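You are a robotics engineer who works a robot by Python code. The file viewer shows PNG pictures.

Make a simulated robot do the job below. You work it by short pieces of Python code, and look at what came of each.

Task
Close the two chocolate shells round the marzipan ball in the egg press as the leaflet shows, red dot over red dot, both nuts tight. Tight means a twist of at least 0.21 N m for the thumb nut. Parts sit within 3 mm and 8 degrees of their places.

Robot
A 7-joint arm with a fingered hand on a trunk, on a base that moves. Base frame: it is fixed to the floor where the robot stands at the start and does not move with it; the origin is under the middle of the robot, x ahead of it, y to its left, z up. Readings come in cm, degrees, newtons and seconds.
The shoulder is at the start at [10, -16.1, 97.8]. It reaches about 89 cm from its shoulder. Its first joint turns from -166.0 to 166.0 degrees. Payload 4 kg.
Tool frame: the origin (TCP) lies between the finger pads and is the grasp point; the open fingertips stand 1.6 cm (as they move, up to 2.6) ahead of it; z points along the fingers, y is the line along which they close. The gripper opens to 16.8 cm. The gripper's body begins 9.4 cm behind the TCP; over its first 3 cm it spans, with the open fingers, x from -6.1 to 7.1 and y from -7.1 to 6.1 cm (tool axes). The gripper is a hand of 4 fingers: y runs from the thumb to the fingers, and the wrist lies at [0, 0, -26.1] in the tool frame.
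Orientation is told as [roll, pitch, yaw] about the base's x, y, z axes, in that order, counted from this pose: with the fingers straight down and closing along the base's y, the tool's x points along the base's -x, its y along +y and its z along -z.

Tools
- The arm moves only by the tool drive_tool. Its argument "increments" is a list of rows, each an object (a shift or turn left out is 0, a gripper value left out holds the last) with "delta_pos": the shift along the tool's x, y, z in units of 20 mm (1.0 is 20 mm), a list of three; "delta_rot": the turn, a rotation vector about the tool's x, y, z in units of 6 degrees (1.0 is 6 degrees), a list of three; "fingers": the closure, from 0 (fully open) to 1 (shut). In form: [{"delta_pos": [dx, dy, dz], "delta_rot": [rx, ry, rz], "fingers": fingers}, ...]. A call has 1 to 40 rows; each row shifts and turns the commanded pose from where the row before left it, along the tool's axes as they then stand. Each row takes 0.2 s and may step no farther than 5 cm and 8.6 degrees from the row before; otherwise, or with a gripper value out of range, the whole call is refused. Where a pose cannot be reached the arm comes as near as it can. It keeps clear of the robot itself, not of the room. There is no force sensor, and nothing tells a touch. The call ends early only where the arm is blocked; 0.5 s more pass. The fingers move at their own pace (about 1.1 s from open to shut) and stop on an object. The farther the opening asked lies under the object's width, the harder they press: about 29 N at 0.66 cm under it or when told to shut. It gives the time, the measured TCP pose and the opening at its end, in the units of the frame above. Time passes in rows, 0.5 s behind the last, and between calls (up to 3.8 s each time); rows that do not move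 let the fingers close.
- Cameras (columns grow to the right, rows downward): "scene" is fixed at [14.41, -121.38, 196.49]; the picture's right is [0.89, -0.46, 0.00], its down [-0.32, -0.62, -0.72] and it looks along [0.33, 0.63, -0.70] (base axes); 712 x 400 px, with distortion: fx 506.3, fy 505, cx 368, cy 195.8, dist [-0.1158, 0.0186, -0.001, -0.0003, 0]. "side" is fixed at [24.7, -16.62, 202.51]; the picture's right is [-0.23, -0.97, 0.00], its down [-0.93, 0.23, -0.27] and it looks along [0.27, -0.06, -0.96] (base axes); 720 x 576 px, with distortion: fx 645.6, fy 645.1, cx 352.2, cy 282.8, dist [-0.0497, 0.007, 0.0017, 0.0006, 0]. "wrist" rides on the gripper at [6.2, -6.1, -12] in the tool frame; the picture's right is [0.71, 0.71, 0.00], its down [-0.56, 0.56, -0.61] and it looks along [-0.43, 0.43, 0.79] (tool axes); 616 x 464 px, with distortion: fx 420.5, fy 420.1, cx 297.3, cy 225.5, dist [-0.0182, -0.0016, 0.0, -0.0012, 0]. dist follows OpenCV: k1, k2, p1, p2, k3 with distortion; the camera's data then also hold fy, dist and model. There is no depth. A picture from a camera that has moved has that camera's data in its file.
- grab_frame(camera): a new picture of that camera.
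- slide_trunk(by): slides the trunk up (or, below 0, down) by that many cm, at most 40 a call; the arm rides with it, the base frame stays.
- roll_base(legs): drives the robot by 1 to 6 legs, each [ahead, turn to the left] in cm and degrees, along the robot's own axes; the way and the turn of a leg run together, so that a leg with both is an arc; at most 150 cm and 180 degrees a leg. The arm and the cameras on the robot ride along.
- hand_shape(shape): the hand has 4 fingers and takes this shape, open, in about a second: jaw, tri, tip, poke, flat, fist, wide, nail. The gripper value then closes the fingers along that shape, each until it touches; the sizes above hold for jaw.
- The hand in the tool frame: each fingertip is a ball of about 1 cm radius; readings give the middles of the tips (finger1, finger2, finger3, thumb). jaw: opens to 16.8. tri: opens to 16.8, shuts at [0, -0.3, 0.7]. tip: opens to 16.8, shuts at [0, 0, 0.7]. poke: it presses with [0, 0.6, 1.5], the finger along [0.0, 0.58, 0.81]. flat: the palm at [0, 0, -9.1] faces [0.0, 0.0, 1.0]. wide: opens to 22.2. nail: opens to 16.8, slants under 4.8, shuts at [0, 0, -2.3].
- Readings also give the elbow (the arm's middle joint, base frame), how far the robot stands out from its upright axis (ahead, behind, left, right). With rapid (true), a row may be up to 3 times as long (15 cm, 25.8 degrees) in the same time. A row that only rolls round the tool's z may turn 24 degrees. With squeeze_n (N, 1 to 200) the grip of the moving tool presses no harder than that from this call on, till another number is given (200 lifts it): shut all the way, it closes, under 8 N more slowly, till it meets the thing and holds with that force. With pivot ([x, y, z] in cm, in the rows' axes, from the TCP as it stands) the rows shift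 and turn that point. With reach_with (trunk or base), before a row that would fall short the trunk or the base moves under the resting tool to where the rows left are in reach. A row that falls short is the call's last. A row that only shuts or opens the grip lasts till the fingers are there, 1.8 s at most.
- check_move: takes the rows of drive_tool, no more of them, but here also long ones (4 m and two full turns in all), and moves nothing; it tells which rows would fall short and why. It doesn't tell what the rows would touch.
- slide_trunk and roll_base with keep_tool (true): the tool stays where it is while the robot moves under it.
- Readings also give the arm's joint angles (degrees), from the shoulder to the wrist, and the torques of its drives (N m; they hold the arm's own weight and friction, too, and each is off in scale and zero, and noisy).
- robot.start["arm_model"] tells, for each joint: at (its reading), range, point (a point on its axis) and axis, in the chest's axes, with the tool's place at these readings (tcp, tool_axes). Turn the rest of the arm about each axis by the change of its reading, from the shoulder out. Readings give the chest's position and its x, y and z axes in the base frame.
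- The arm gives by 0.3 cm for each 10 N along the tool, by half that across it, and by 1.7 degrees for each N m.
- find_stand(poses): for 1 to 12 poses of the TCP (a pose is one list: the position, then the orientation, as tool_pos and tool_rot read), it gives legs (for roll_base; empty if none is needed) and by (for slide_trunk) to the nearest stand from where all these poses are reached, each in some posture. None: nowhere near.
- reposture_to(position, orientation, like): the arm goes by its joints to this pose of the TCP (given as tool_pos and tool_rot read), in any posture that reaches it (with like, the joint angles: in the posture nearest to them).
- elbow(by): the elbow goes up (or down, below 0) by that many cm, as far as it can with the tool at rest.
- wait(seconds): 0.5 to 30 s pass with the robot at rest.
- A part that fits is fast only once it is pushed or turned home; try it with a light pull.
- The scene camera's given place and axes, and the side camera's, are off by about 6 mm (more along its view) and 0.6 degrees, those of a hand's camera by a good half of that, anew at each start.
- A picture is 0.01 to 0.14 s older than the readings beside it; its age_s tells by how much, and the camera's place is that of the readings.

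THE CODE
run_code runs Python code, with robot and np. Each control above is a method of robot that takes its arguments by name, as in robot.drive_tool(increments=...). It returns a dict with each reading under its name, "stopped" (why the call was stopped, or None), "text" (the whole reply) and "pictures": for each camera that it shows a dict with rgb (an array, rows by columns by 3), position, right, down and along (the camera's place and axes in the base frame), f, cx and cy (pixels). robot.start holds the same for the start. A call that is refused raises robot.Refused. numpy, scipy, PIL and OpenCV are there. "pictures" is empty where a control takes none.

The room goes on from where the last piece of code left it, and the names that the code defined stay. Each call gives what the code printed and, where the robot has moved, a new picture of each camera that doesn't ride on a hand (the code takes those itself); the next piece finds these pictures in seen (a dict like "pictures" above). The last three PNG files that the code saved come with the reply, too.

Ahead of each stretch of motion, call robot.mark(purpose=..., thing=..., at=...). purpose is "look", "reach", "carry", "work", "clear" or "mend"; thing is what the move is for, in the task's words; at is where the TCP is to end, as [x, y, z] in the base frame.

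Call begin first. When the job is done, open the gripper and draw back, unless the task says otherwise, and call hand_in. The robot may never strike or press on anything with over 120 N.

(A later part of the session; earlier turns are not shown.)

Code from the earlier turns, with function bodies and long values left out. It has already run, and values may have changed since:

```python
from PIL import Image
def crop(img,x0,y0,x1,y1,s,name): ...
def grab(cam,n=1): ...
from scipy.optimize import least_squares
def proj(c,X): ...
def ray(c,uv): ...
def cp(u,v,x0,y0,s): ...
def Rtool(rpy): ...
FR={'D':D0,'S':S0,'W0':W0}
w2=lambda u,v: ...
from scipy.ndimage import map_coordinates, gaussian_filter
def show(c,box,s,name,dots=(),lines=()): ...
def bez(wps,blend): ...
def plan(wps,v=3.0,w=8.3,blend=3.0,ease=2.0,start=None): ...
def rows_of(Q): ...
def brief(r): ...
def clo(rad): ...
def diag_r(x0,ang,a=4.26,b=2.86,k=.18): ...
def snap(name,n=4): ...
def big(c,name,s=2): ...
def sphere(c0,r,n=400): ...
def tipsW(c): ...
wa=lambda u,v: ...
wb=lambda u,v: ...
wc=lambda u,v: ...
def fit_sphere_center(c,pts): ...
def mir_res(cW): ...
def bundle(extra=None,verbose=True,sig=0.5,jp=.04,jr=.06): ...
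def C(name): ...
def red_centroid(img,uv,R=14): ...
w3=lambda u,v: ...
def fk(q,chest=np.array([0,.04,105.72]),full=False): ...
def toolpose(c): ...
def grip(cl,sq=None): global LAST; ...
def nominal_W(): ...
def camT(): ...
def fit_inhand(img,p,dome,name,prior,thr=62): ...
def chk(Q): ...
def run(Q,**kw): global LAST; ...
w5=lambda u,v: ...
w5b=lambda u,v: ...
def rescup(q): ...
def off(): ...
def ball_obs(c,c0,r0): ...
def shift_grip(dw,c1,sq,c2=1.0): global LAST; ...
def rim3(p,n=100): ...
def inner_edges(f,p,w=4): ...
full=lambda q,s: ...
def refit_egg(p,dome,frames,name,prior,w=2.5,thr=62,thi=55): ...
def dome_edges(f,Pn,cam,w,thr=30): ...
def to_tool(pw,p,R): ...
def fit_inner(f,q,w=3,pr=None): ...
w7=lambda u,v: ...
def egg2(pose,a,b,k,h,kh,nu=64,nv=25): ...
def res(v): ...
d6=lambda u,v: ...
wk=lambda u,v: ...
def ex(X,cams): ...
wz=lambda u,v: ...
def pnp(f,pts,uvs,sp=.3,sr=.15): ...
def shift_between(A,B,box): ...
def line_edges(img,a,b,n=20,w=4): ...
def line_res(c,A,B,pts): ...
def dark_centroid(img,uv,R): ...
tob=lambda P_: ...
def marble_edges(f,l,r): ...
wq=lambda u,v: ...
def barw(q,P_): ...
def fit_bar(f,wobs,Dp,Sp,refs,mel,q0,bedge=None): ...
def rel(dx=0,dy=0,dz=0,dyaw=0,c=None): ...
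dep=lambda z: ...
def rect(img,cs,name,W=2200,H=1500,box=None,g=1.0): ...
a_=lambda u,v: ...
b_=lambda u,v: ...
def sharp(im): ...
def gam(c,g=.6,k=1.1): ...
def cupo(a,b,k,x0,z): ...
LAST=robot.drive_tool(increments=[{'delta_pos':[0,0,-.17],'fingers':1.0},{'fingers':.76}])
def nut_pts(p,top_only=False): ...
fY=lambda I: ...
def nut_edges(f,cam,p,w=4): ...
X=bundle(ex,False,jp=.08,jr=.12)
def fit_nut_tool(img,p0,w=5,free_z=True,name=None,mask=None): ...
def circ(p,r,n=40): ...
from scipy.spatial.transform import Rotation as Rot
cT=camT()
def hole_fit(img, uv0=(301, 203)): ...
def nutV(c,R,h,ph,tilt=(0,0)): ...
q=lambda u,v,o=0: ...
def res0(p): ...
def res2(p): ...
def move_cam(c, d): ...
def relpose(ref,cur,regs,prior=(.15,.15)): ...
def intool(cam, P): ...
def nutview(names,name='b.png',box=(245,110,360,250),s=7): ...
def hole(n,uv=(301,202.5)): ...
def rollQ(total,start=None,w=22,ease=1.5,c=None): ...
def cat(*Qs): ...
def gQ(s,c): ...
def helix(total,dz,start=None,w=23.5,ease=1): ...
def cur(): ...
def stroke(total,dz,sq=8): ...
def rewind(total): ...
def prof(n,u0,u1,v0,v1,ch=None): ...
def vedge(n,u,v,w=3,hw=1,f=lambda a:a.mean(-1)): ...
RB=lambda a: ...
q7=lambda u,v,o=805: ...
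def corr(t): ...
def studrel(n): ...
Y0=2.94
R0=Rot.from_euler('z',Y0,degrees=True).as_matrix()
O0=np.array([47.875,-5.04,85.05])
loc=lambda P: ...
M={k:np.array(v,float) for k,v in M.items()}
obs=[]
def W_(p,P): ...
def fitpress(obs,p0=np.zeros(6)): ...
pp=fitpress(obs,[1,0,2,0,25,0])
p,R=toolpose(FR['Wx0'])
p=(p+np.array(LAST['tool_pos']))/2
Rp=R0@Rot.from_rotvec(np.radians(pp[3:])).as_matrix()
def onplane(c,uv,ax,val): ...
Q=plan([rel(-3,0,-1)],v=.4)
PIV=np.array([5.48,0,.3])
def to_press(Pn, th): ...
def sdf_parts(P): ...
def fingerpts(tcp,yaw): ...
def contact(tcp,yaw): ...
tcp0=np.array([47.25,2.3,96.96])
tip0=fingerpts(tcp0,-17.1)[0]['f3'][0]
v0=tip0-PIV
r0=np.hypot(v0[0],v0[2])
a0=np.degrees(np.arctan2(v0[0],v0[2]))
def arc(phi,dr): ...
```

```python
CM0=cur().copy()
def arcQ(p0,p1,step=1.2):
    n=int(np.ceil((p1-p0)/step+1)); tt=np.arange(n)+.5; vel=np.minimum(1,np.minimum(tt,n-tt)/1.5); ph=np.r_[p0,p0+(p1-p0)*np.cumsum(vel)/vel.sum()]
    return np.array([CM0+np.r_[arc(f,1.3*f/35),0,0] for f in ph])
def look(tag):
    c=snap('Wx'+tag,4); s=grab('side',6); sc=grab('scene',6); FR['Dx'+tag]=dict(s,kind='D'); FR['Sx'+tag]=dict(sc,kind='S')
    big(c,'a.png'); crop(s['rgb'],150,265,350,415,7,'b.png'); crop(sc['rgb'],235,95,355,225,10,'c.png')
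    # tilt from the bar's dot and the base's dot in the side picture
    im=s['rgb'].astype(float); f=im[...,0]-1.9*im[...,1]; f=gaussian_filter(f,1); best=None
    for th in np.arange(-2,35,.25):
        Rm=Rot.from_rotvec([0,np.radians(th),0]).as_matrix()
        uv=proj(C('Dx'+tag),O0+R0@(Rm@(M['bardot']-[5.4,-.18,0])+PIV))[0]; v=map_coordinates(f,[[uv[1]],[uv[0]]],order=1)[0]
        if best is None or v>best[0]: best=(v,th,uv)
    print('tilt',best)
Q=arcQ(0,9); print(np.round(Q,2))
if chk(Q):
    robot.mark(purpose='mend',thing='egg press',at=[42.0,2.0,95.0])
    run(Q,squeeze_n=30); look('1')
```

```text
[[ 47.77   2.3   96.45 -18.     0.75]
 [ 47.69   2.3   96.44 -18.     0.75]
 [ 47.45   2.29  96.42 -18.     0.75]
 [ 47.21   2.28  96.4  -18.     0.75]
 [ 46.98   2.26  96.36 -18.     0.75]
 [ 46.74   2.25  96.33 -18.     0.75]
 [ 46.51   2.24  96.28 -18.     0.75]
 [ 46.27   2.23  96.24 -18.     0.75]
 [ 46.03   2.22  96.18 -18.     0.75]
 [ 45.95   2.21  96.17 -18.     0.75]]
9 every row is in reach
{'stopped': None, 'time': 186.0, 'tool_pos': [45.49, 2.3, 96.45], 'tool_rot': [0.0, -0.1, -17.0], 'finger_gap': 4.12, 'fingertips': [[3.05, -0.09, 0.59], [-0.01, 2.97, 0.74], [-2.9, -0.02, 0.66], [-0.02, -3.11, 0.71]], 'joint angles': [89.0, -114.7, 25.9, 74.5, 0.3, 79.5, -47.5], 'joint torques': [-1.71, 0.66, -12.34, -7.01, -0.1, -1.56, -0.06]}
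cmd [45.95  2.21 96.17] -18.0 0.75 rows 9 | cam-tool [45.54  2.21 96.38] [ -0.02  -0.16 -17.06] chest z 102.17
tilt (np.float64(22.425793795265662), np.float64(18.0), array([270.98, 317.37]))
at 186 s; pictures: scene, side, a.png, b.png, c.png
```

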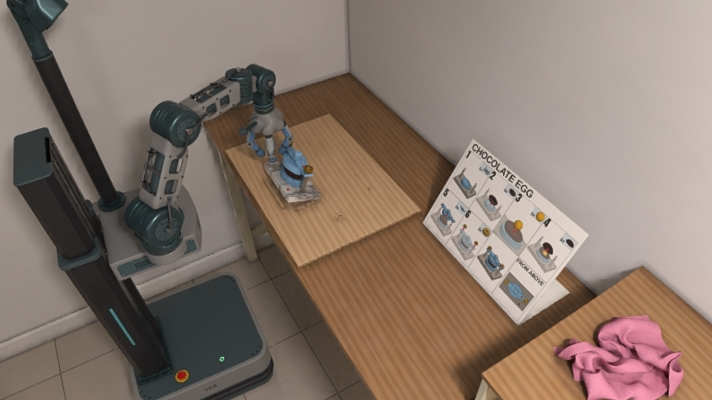

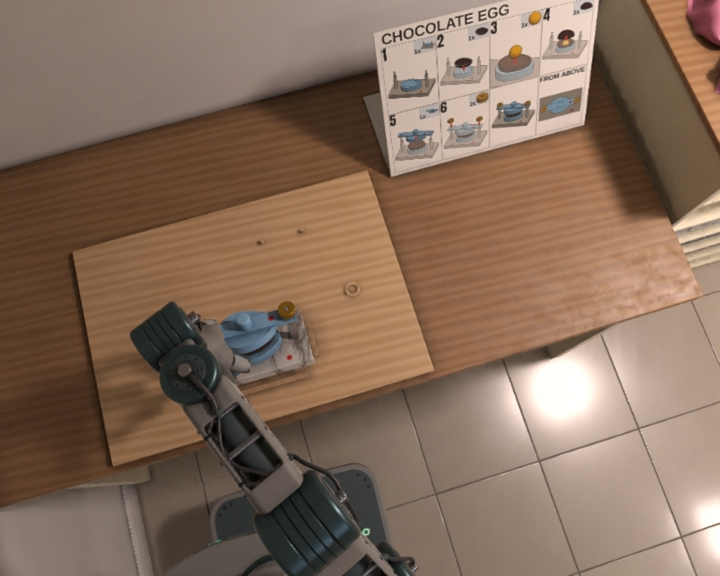

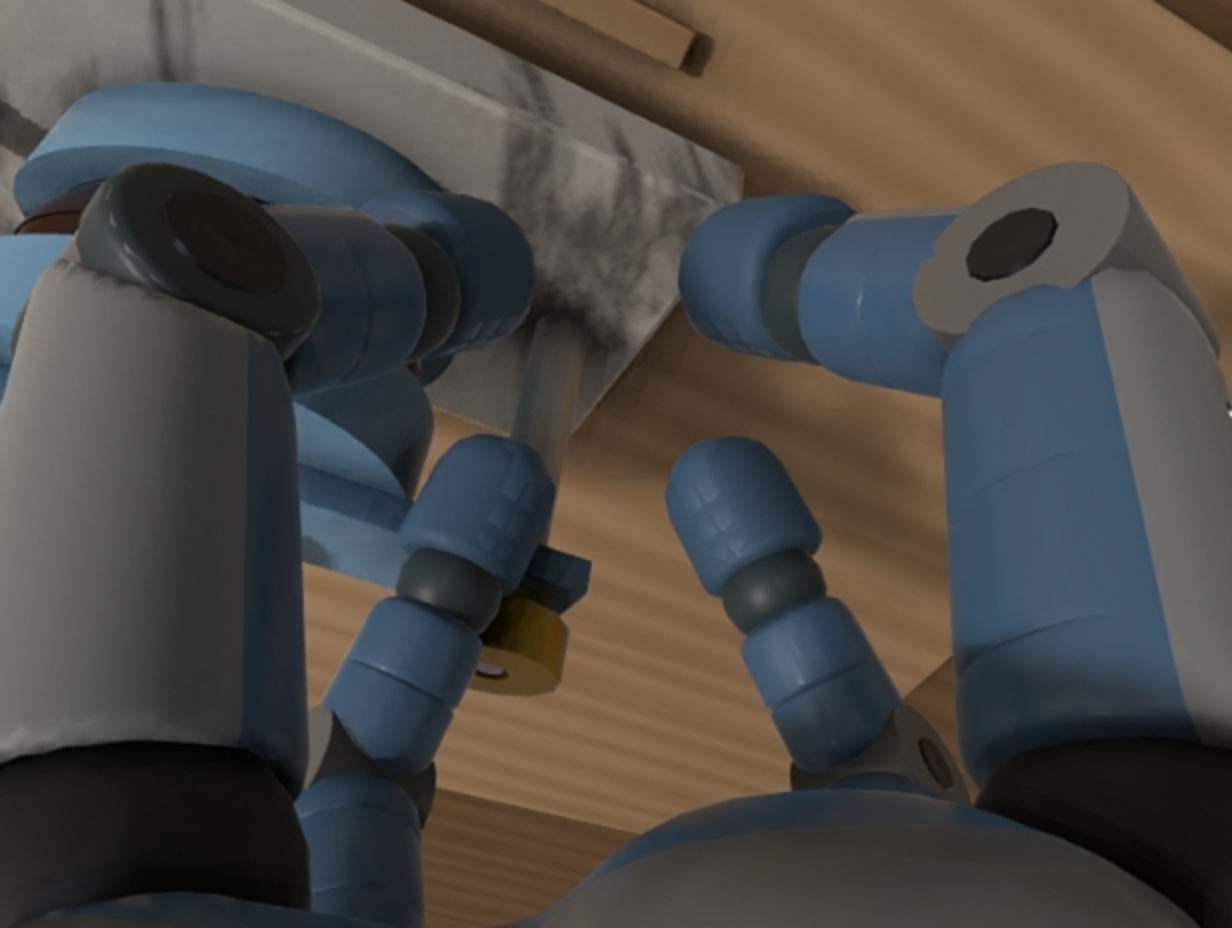

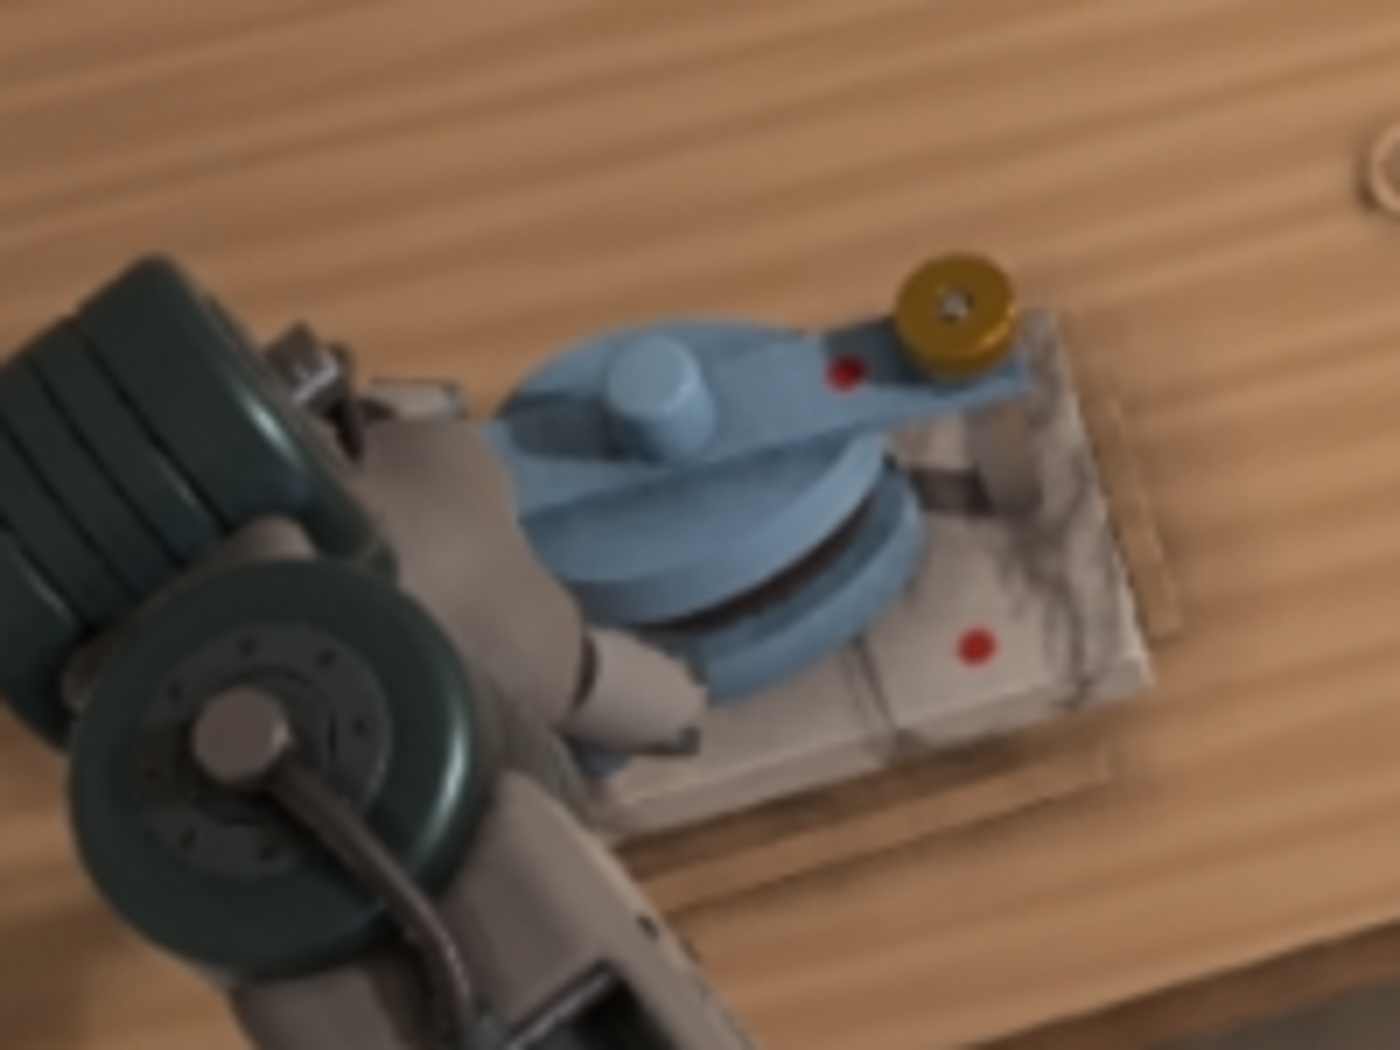

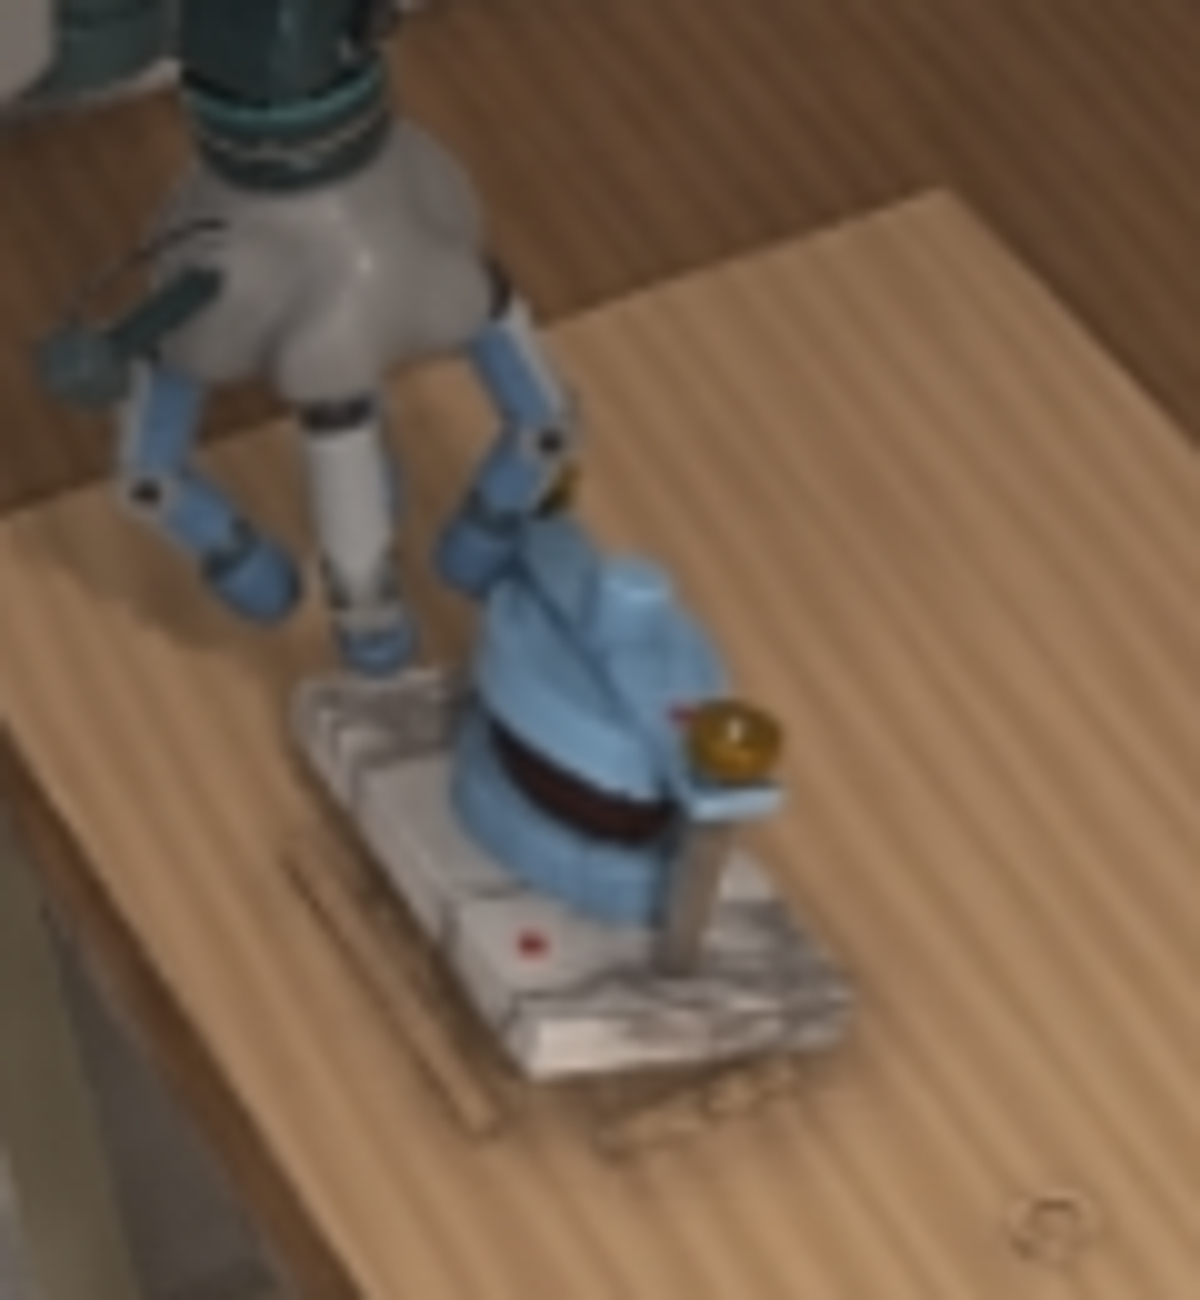

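```python
Q=arcQ(9,22)
if chk(Q):
    run(Q); look('2')
```

```text
12 every row is in reach
{'stopped': None, 'time': 188.6, 'tool_pos': [42.99, 1.96, 95.48], 'tool_rot': [-0.1, 0.1, -17.2], 'finger_gap': 4.2, 'fingertips': [[3.05, -0.09, 0.59], [-0.01, 2.97, 0.74], [-3.04, -0.05, 0.66], [-0.02, -3.11, 0.71]], 'joint angles': [92.9, -119.0, 22.9, 81.0, -0.3, 76.2, -46.5], 'joint torques': [-0.75, 0.42, -13.07, -7.67, 0.06, -2.0, -0.15]}
cmd [43.39  2.08 95.22] -18.0 0.75 rows 12 | cam-tool [42.91  1.89 95.51] [ -0.06  -0.02 -17.24] chest z 102.17
tilt (np.float64(23.375159281133758), np.float64(4.5), array([275.27, 332.14]))
at 189 s; pictures: scene, side, a.png, b.png, c.png
```

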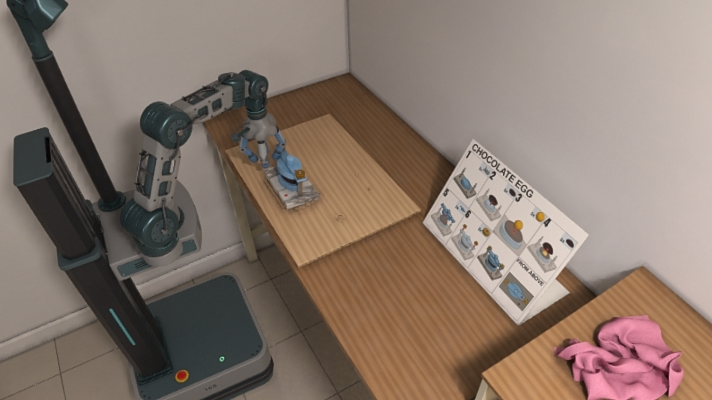

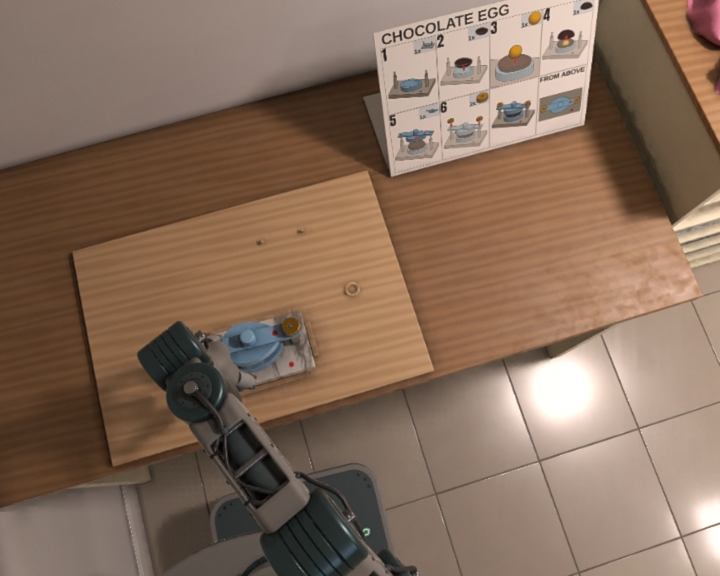

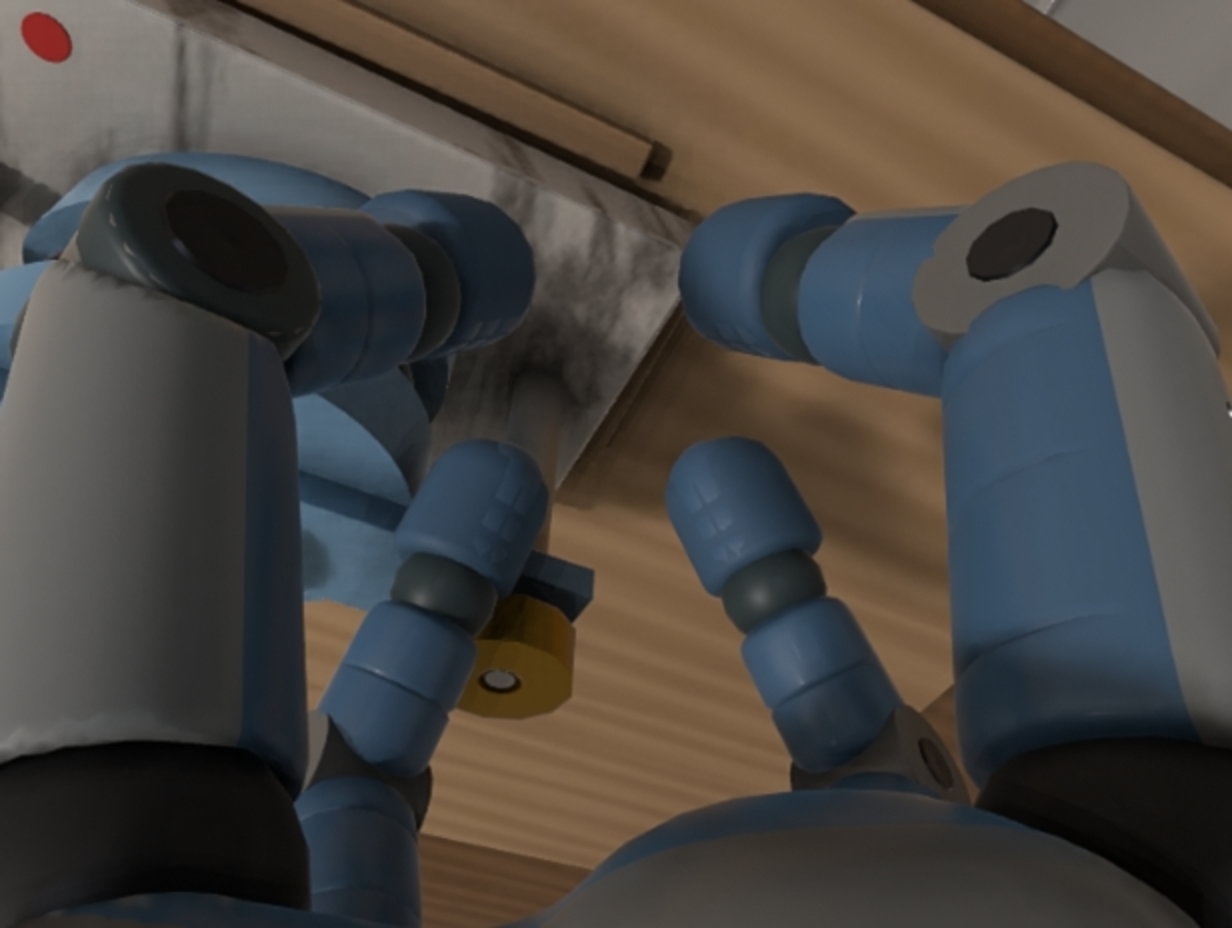

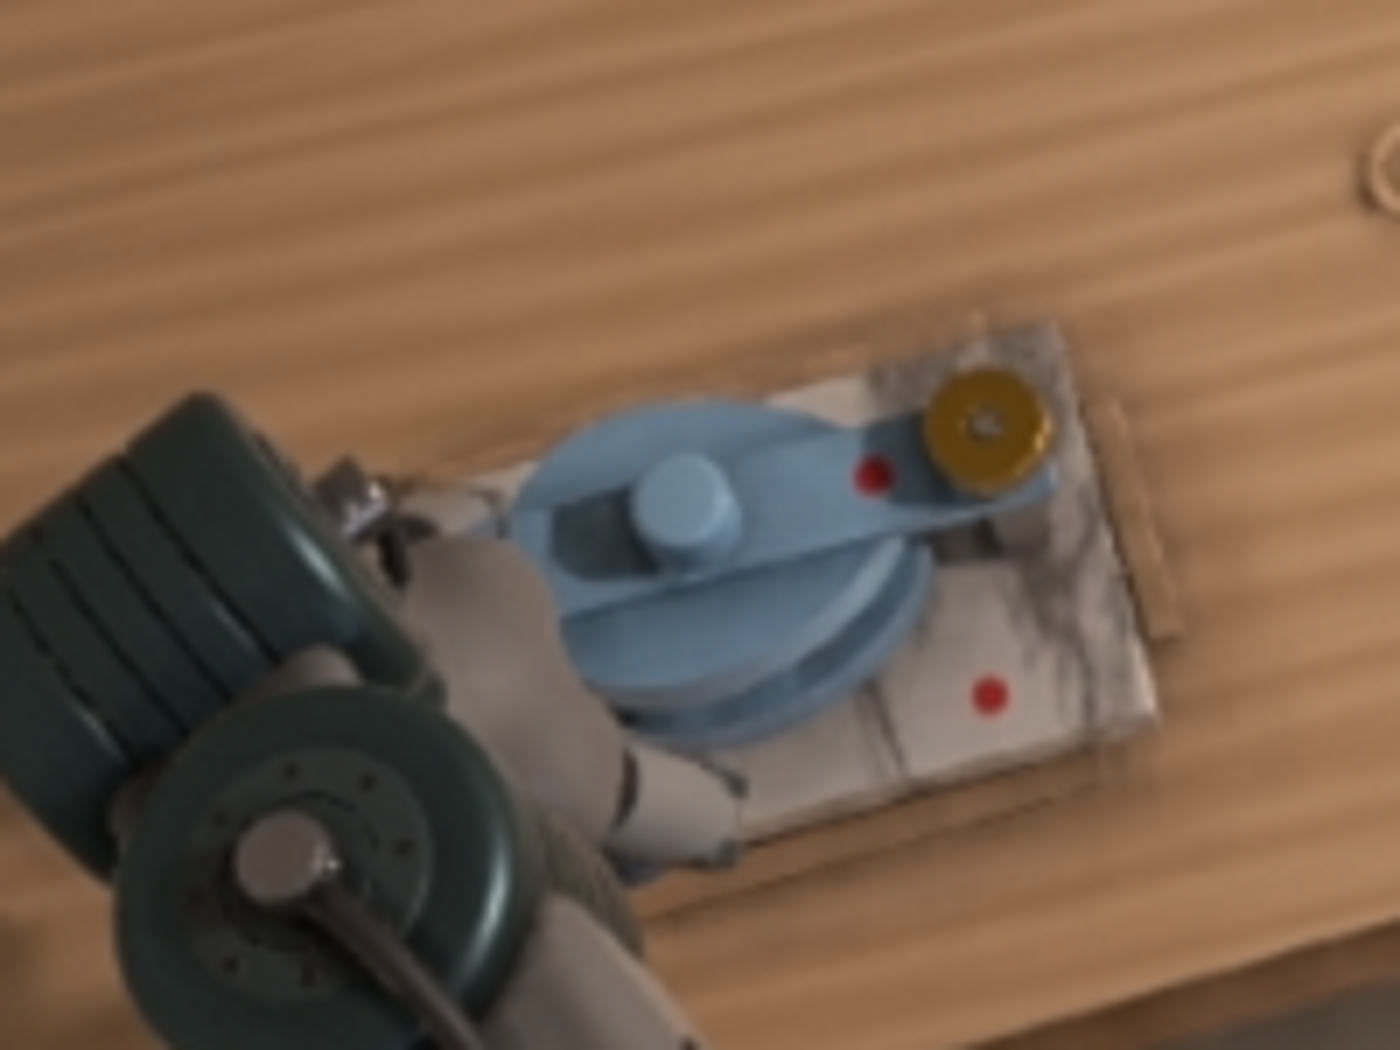

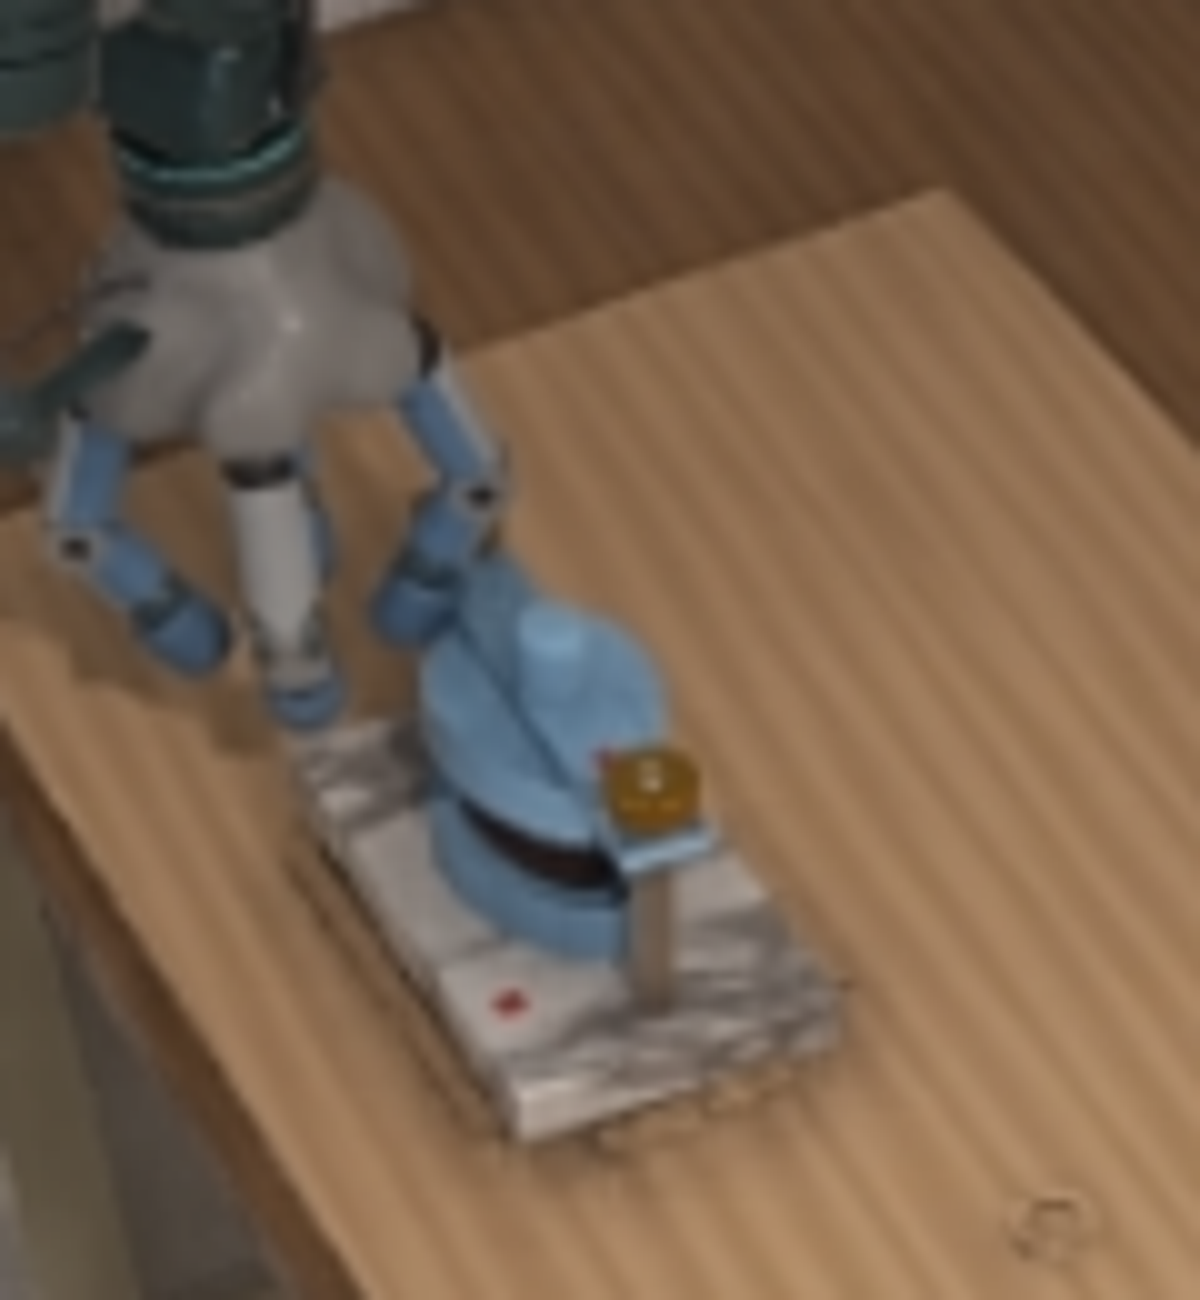

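```python
Qa=arcQ(22,28.5,step=.8); Q=cat(Qa,plan([Qa[-1]+[-.6,-.03,0,0,0]],v=.3,ease=.5,start=Qa[-1]))
if chk(Q):
    run(Q); look('3')
```

```text
13 every row is in reach
{'stopped': None, 'time': 191.6, 'tool_pos': [41.44, 1.95, 94.69], 'tool_rot': [0.0, 0.1, -17.5], 'finger_gap': 4.2, 'fingertips': [[3.05, -0.09, 0.59], [-0.01, 2.97, 0.74], [-3.03, 0.03, 0.7], [-0.02, -3.11, 0.71]], 'joint angles': [91.4, -118.7, 18.9, 88.0, -0.3, 73.1, -44.9], 'joint torques': [-0.62, -0.7, -12.53, -5.87, -0.18, 0.07, 0.05]}
cmd [41.57  1.99 94.5 ] -18.0 0.75 rows 13 | cam-tool [41.59  1.97 94.57] [  0.04  -0.07 -17.54] chest z 102.07
tilt (np.float64(21.156335858338167), np.float64(2.25), array([275.99, 334.54]))
at 192 s; pictures: scene, side, a.png, b.png, c.png
```

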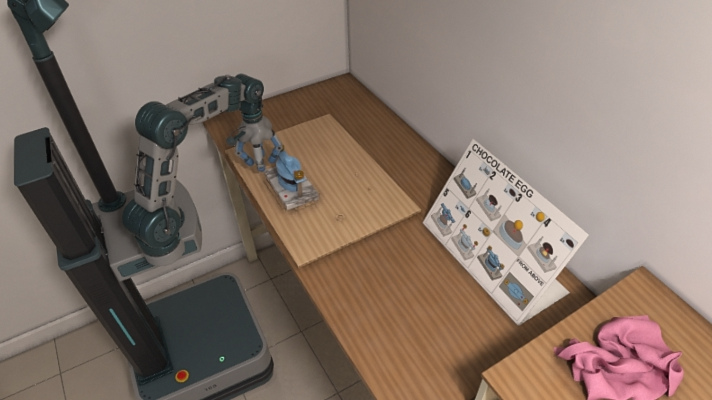

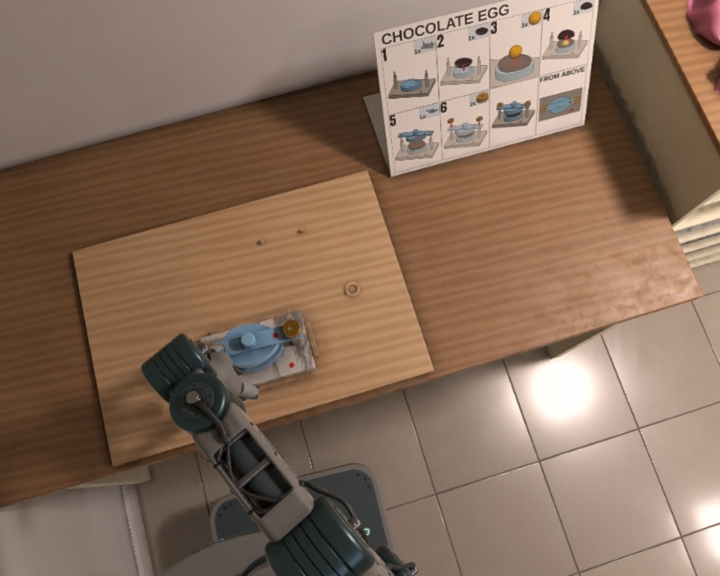

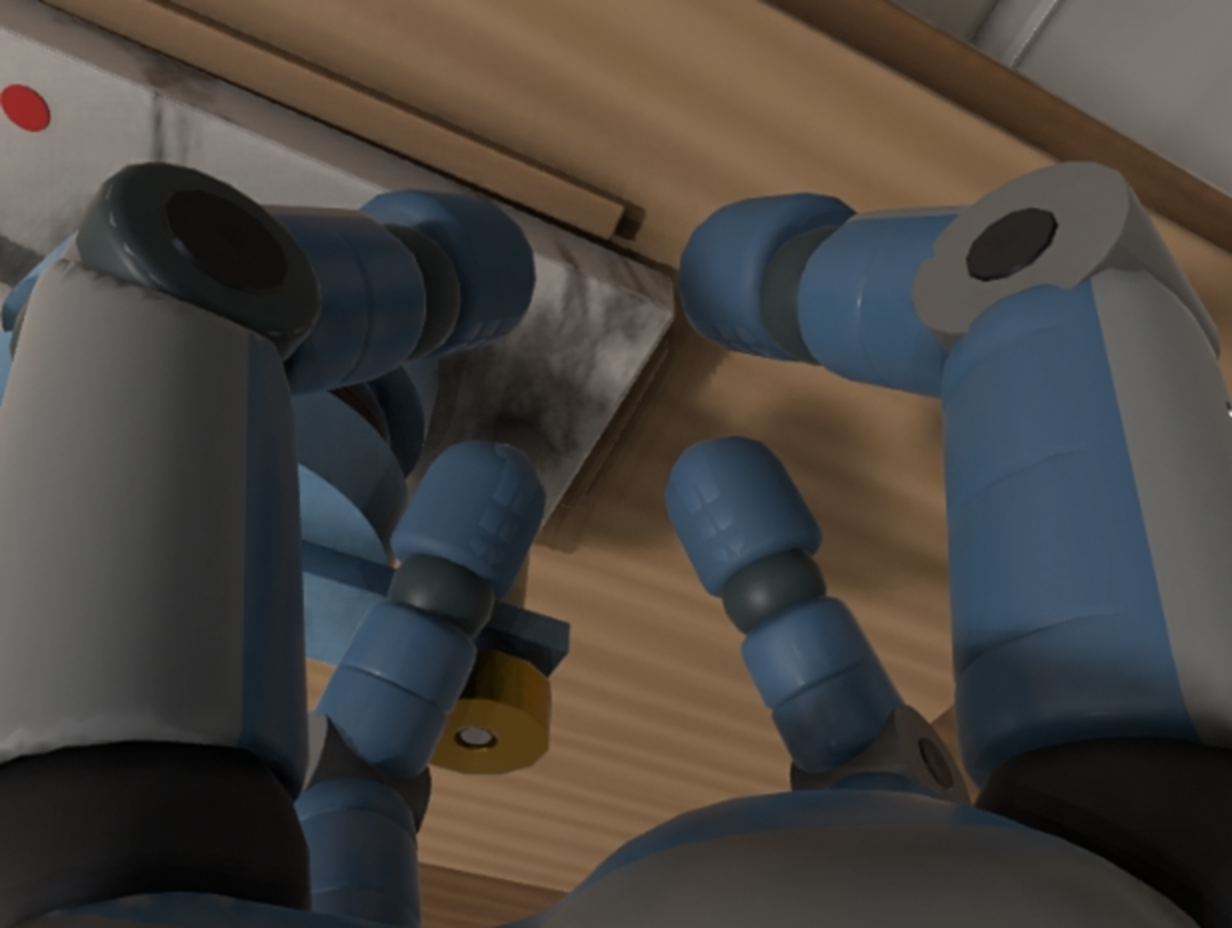

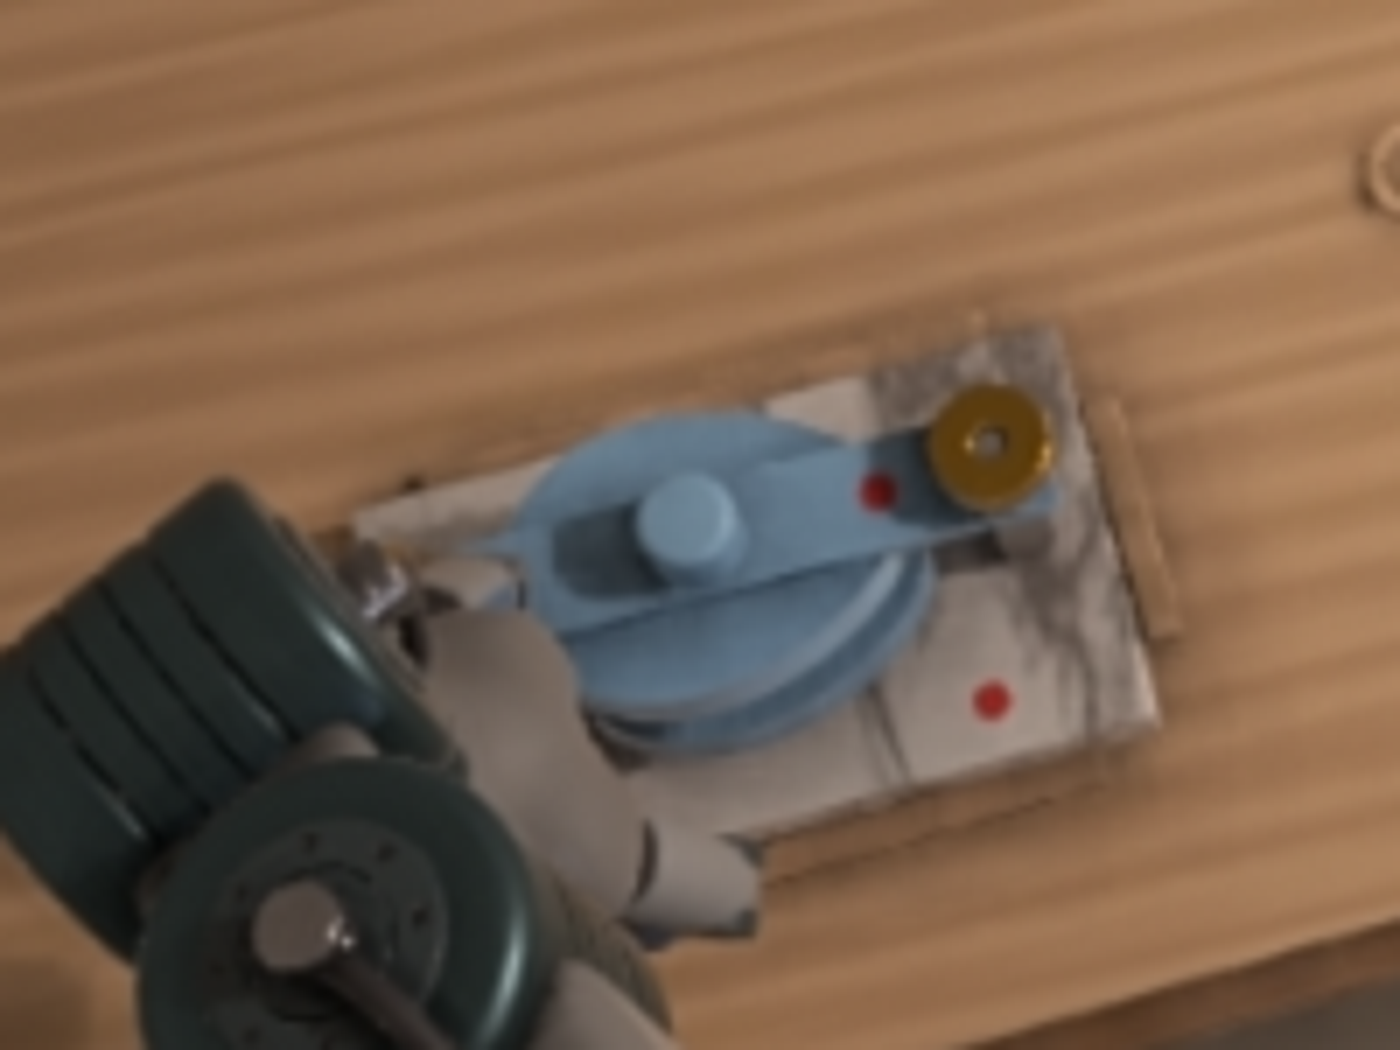

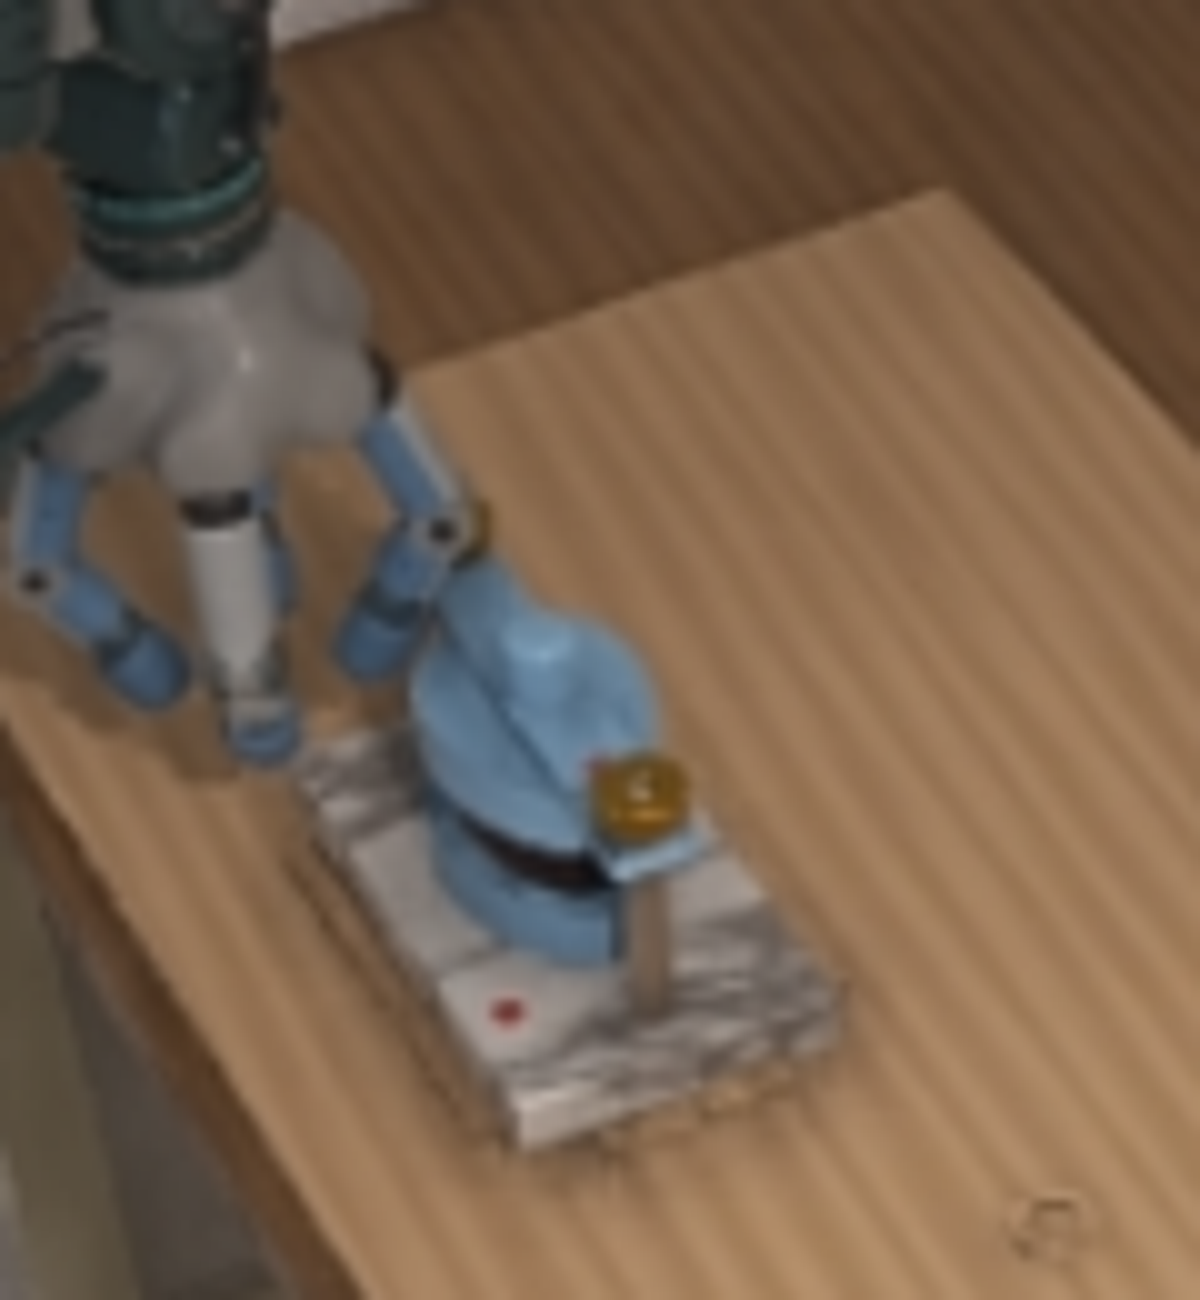

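```python
s=grab('side',16); sc=grab('scene',16); FR['Dx4']=dict(s,kind='D'); FR['Sx4']=dict(sc,kind='S'); snap('Wx4',12)
def G(n,g=.8): return {'rgb':(255*(FR[n]['rgb']/255.)**g).astype(np.uint8)}
Image.fromarray(np.vstack([show(G(n),(190,300,330,405),8,None)[60:] for n in('D','Dx4')])).save('a.png')
Image.fromarray(np.hstack([show(G(n),(258,155,325,215),12,None) for n in('S','Sx4')])).save('b.png')
show(G('Wx4',.55),(240,70,380,290),6,'c.png');
for n in('D','Dx4'): print(n,red_centroid(FR[n]['rgb'],(292,365),6))
for n in('S','Sx4'): print(n,red_centroid(FR[n]['rgb'],(285.5,196),4))
print(red_centroid(FR['Dx4']['rgb'],(275,335),5))
```

```text
D [292.01 364.85]
Dx4 [291.43 364.65]
S [285.88 197.39]
Sx4 [285.4  195.88]
[274.99 334.84]
at 192 s; pictures: a.png, b.png, c.png
```

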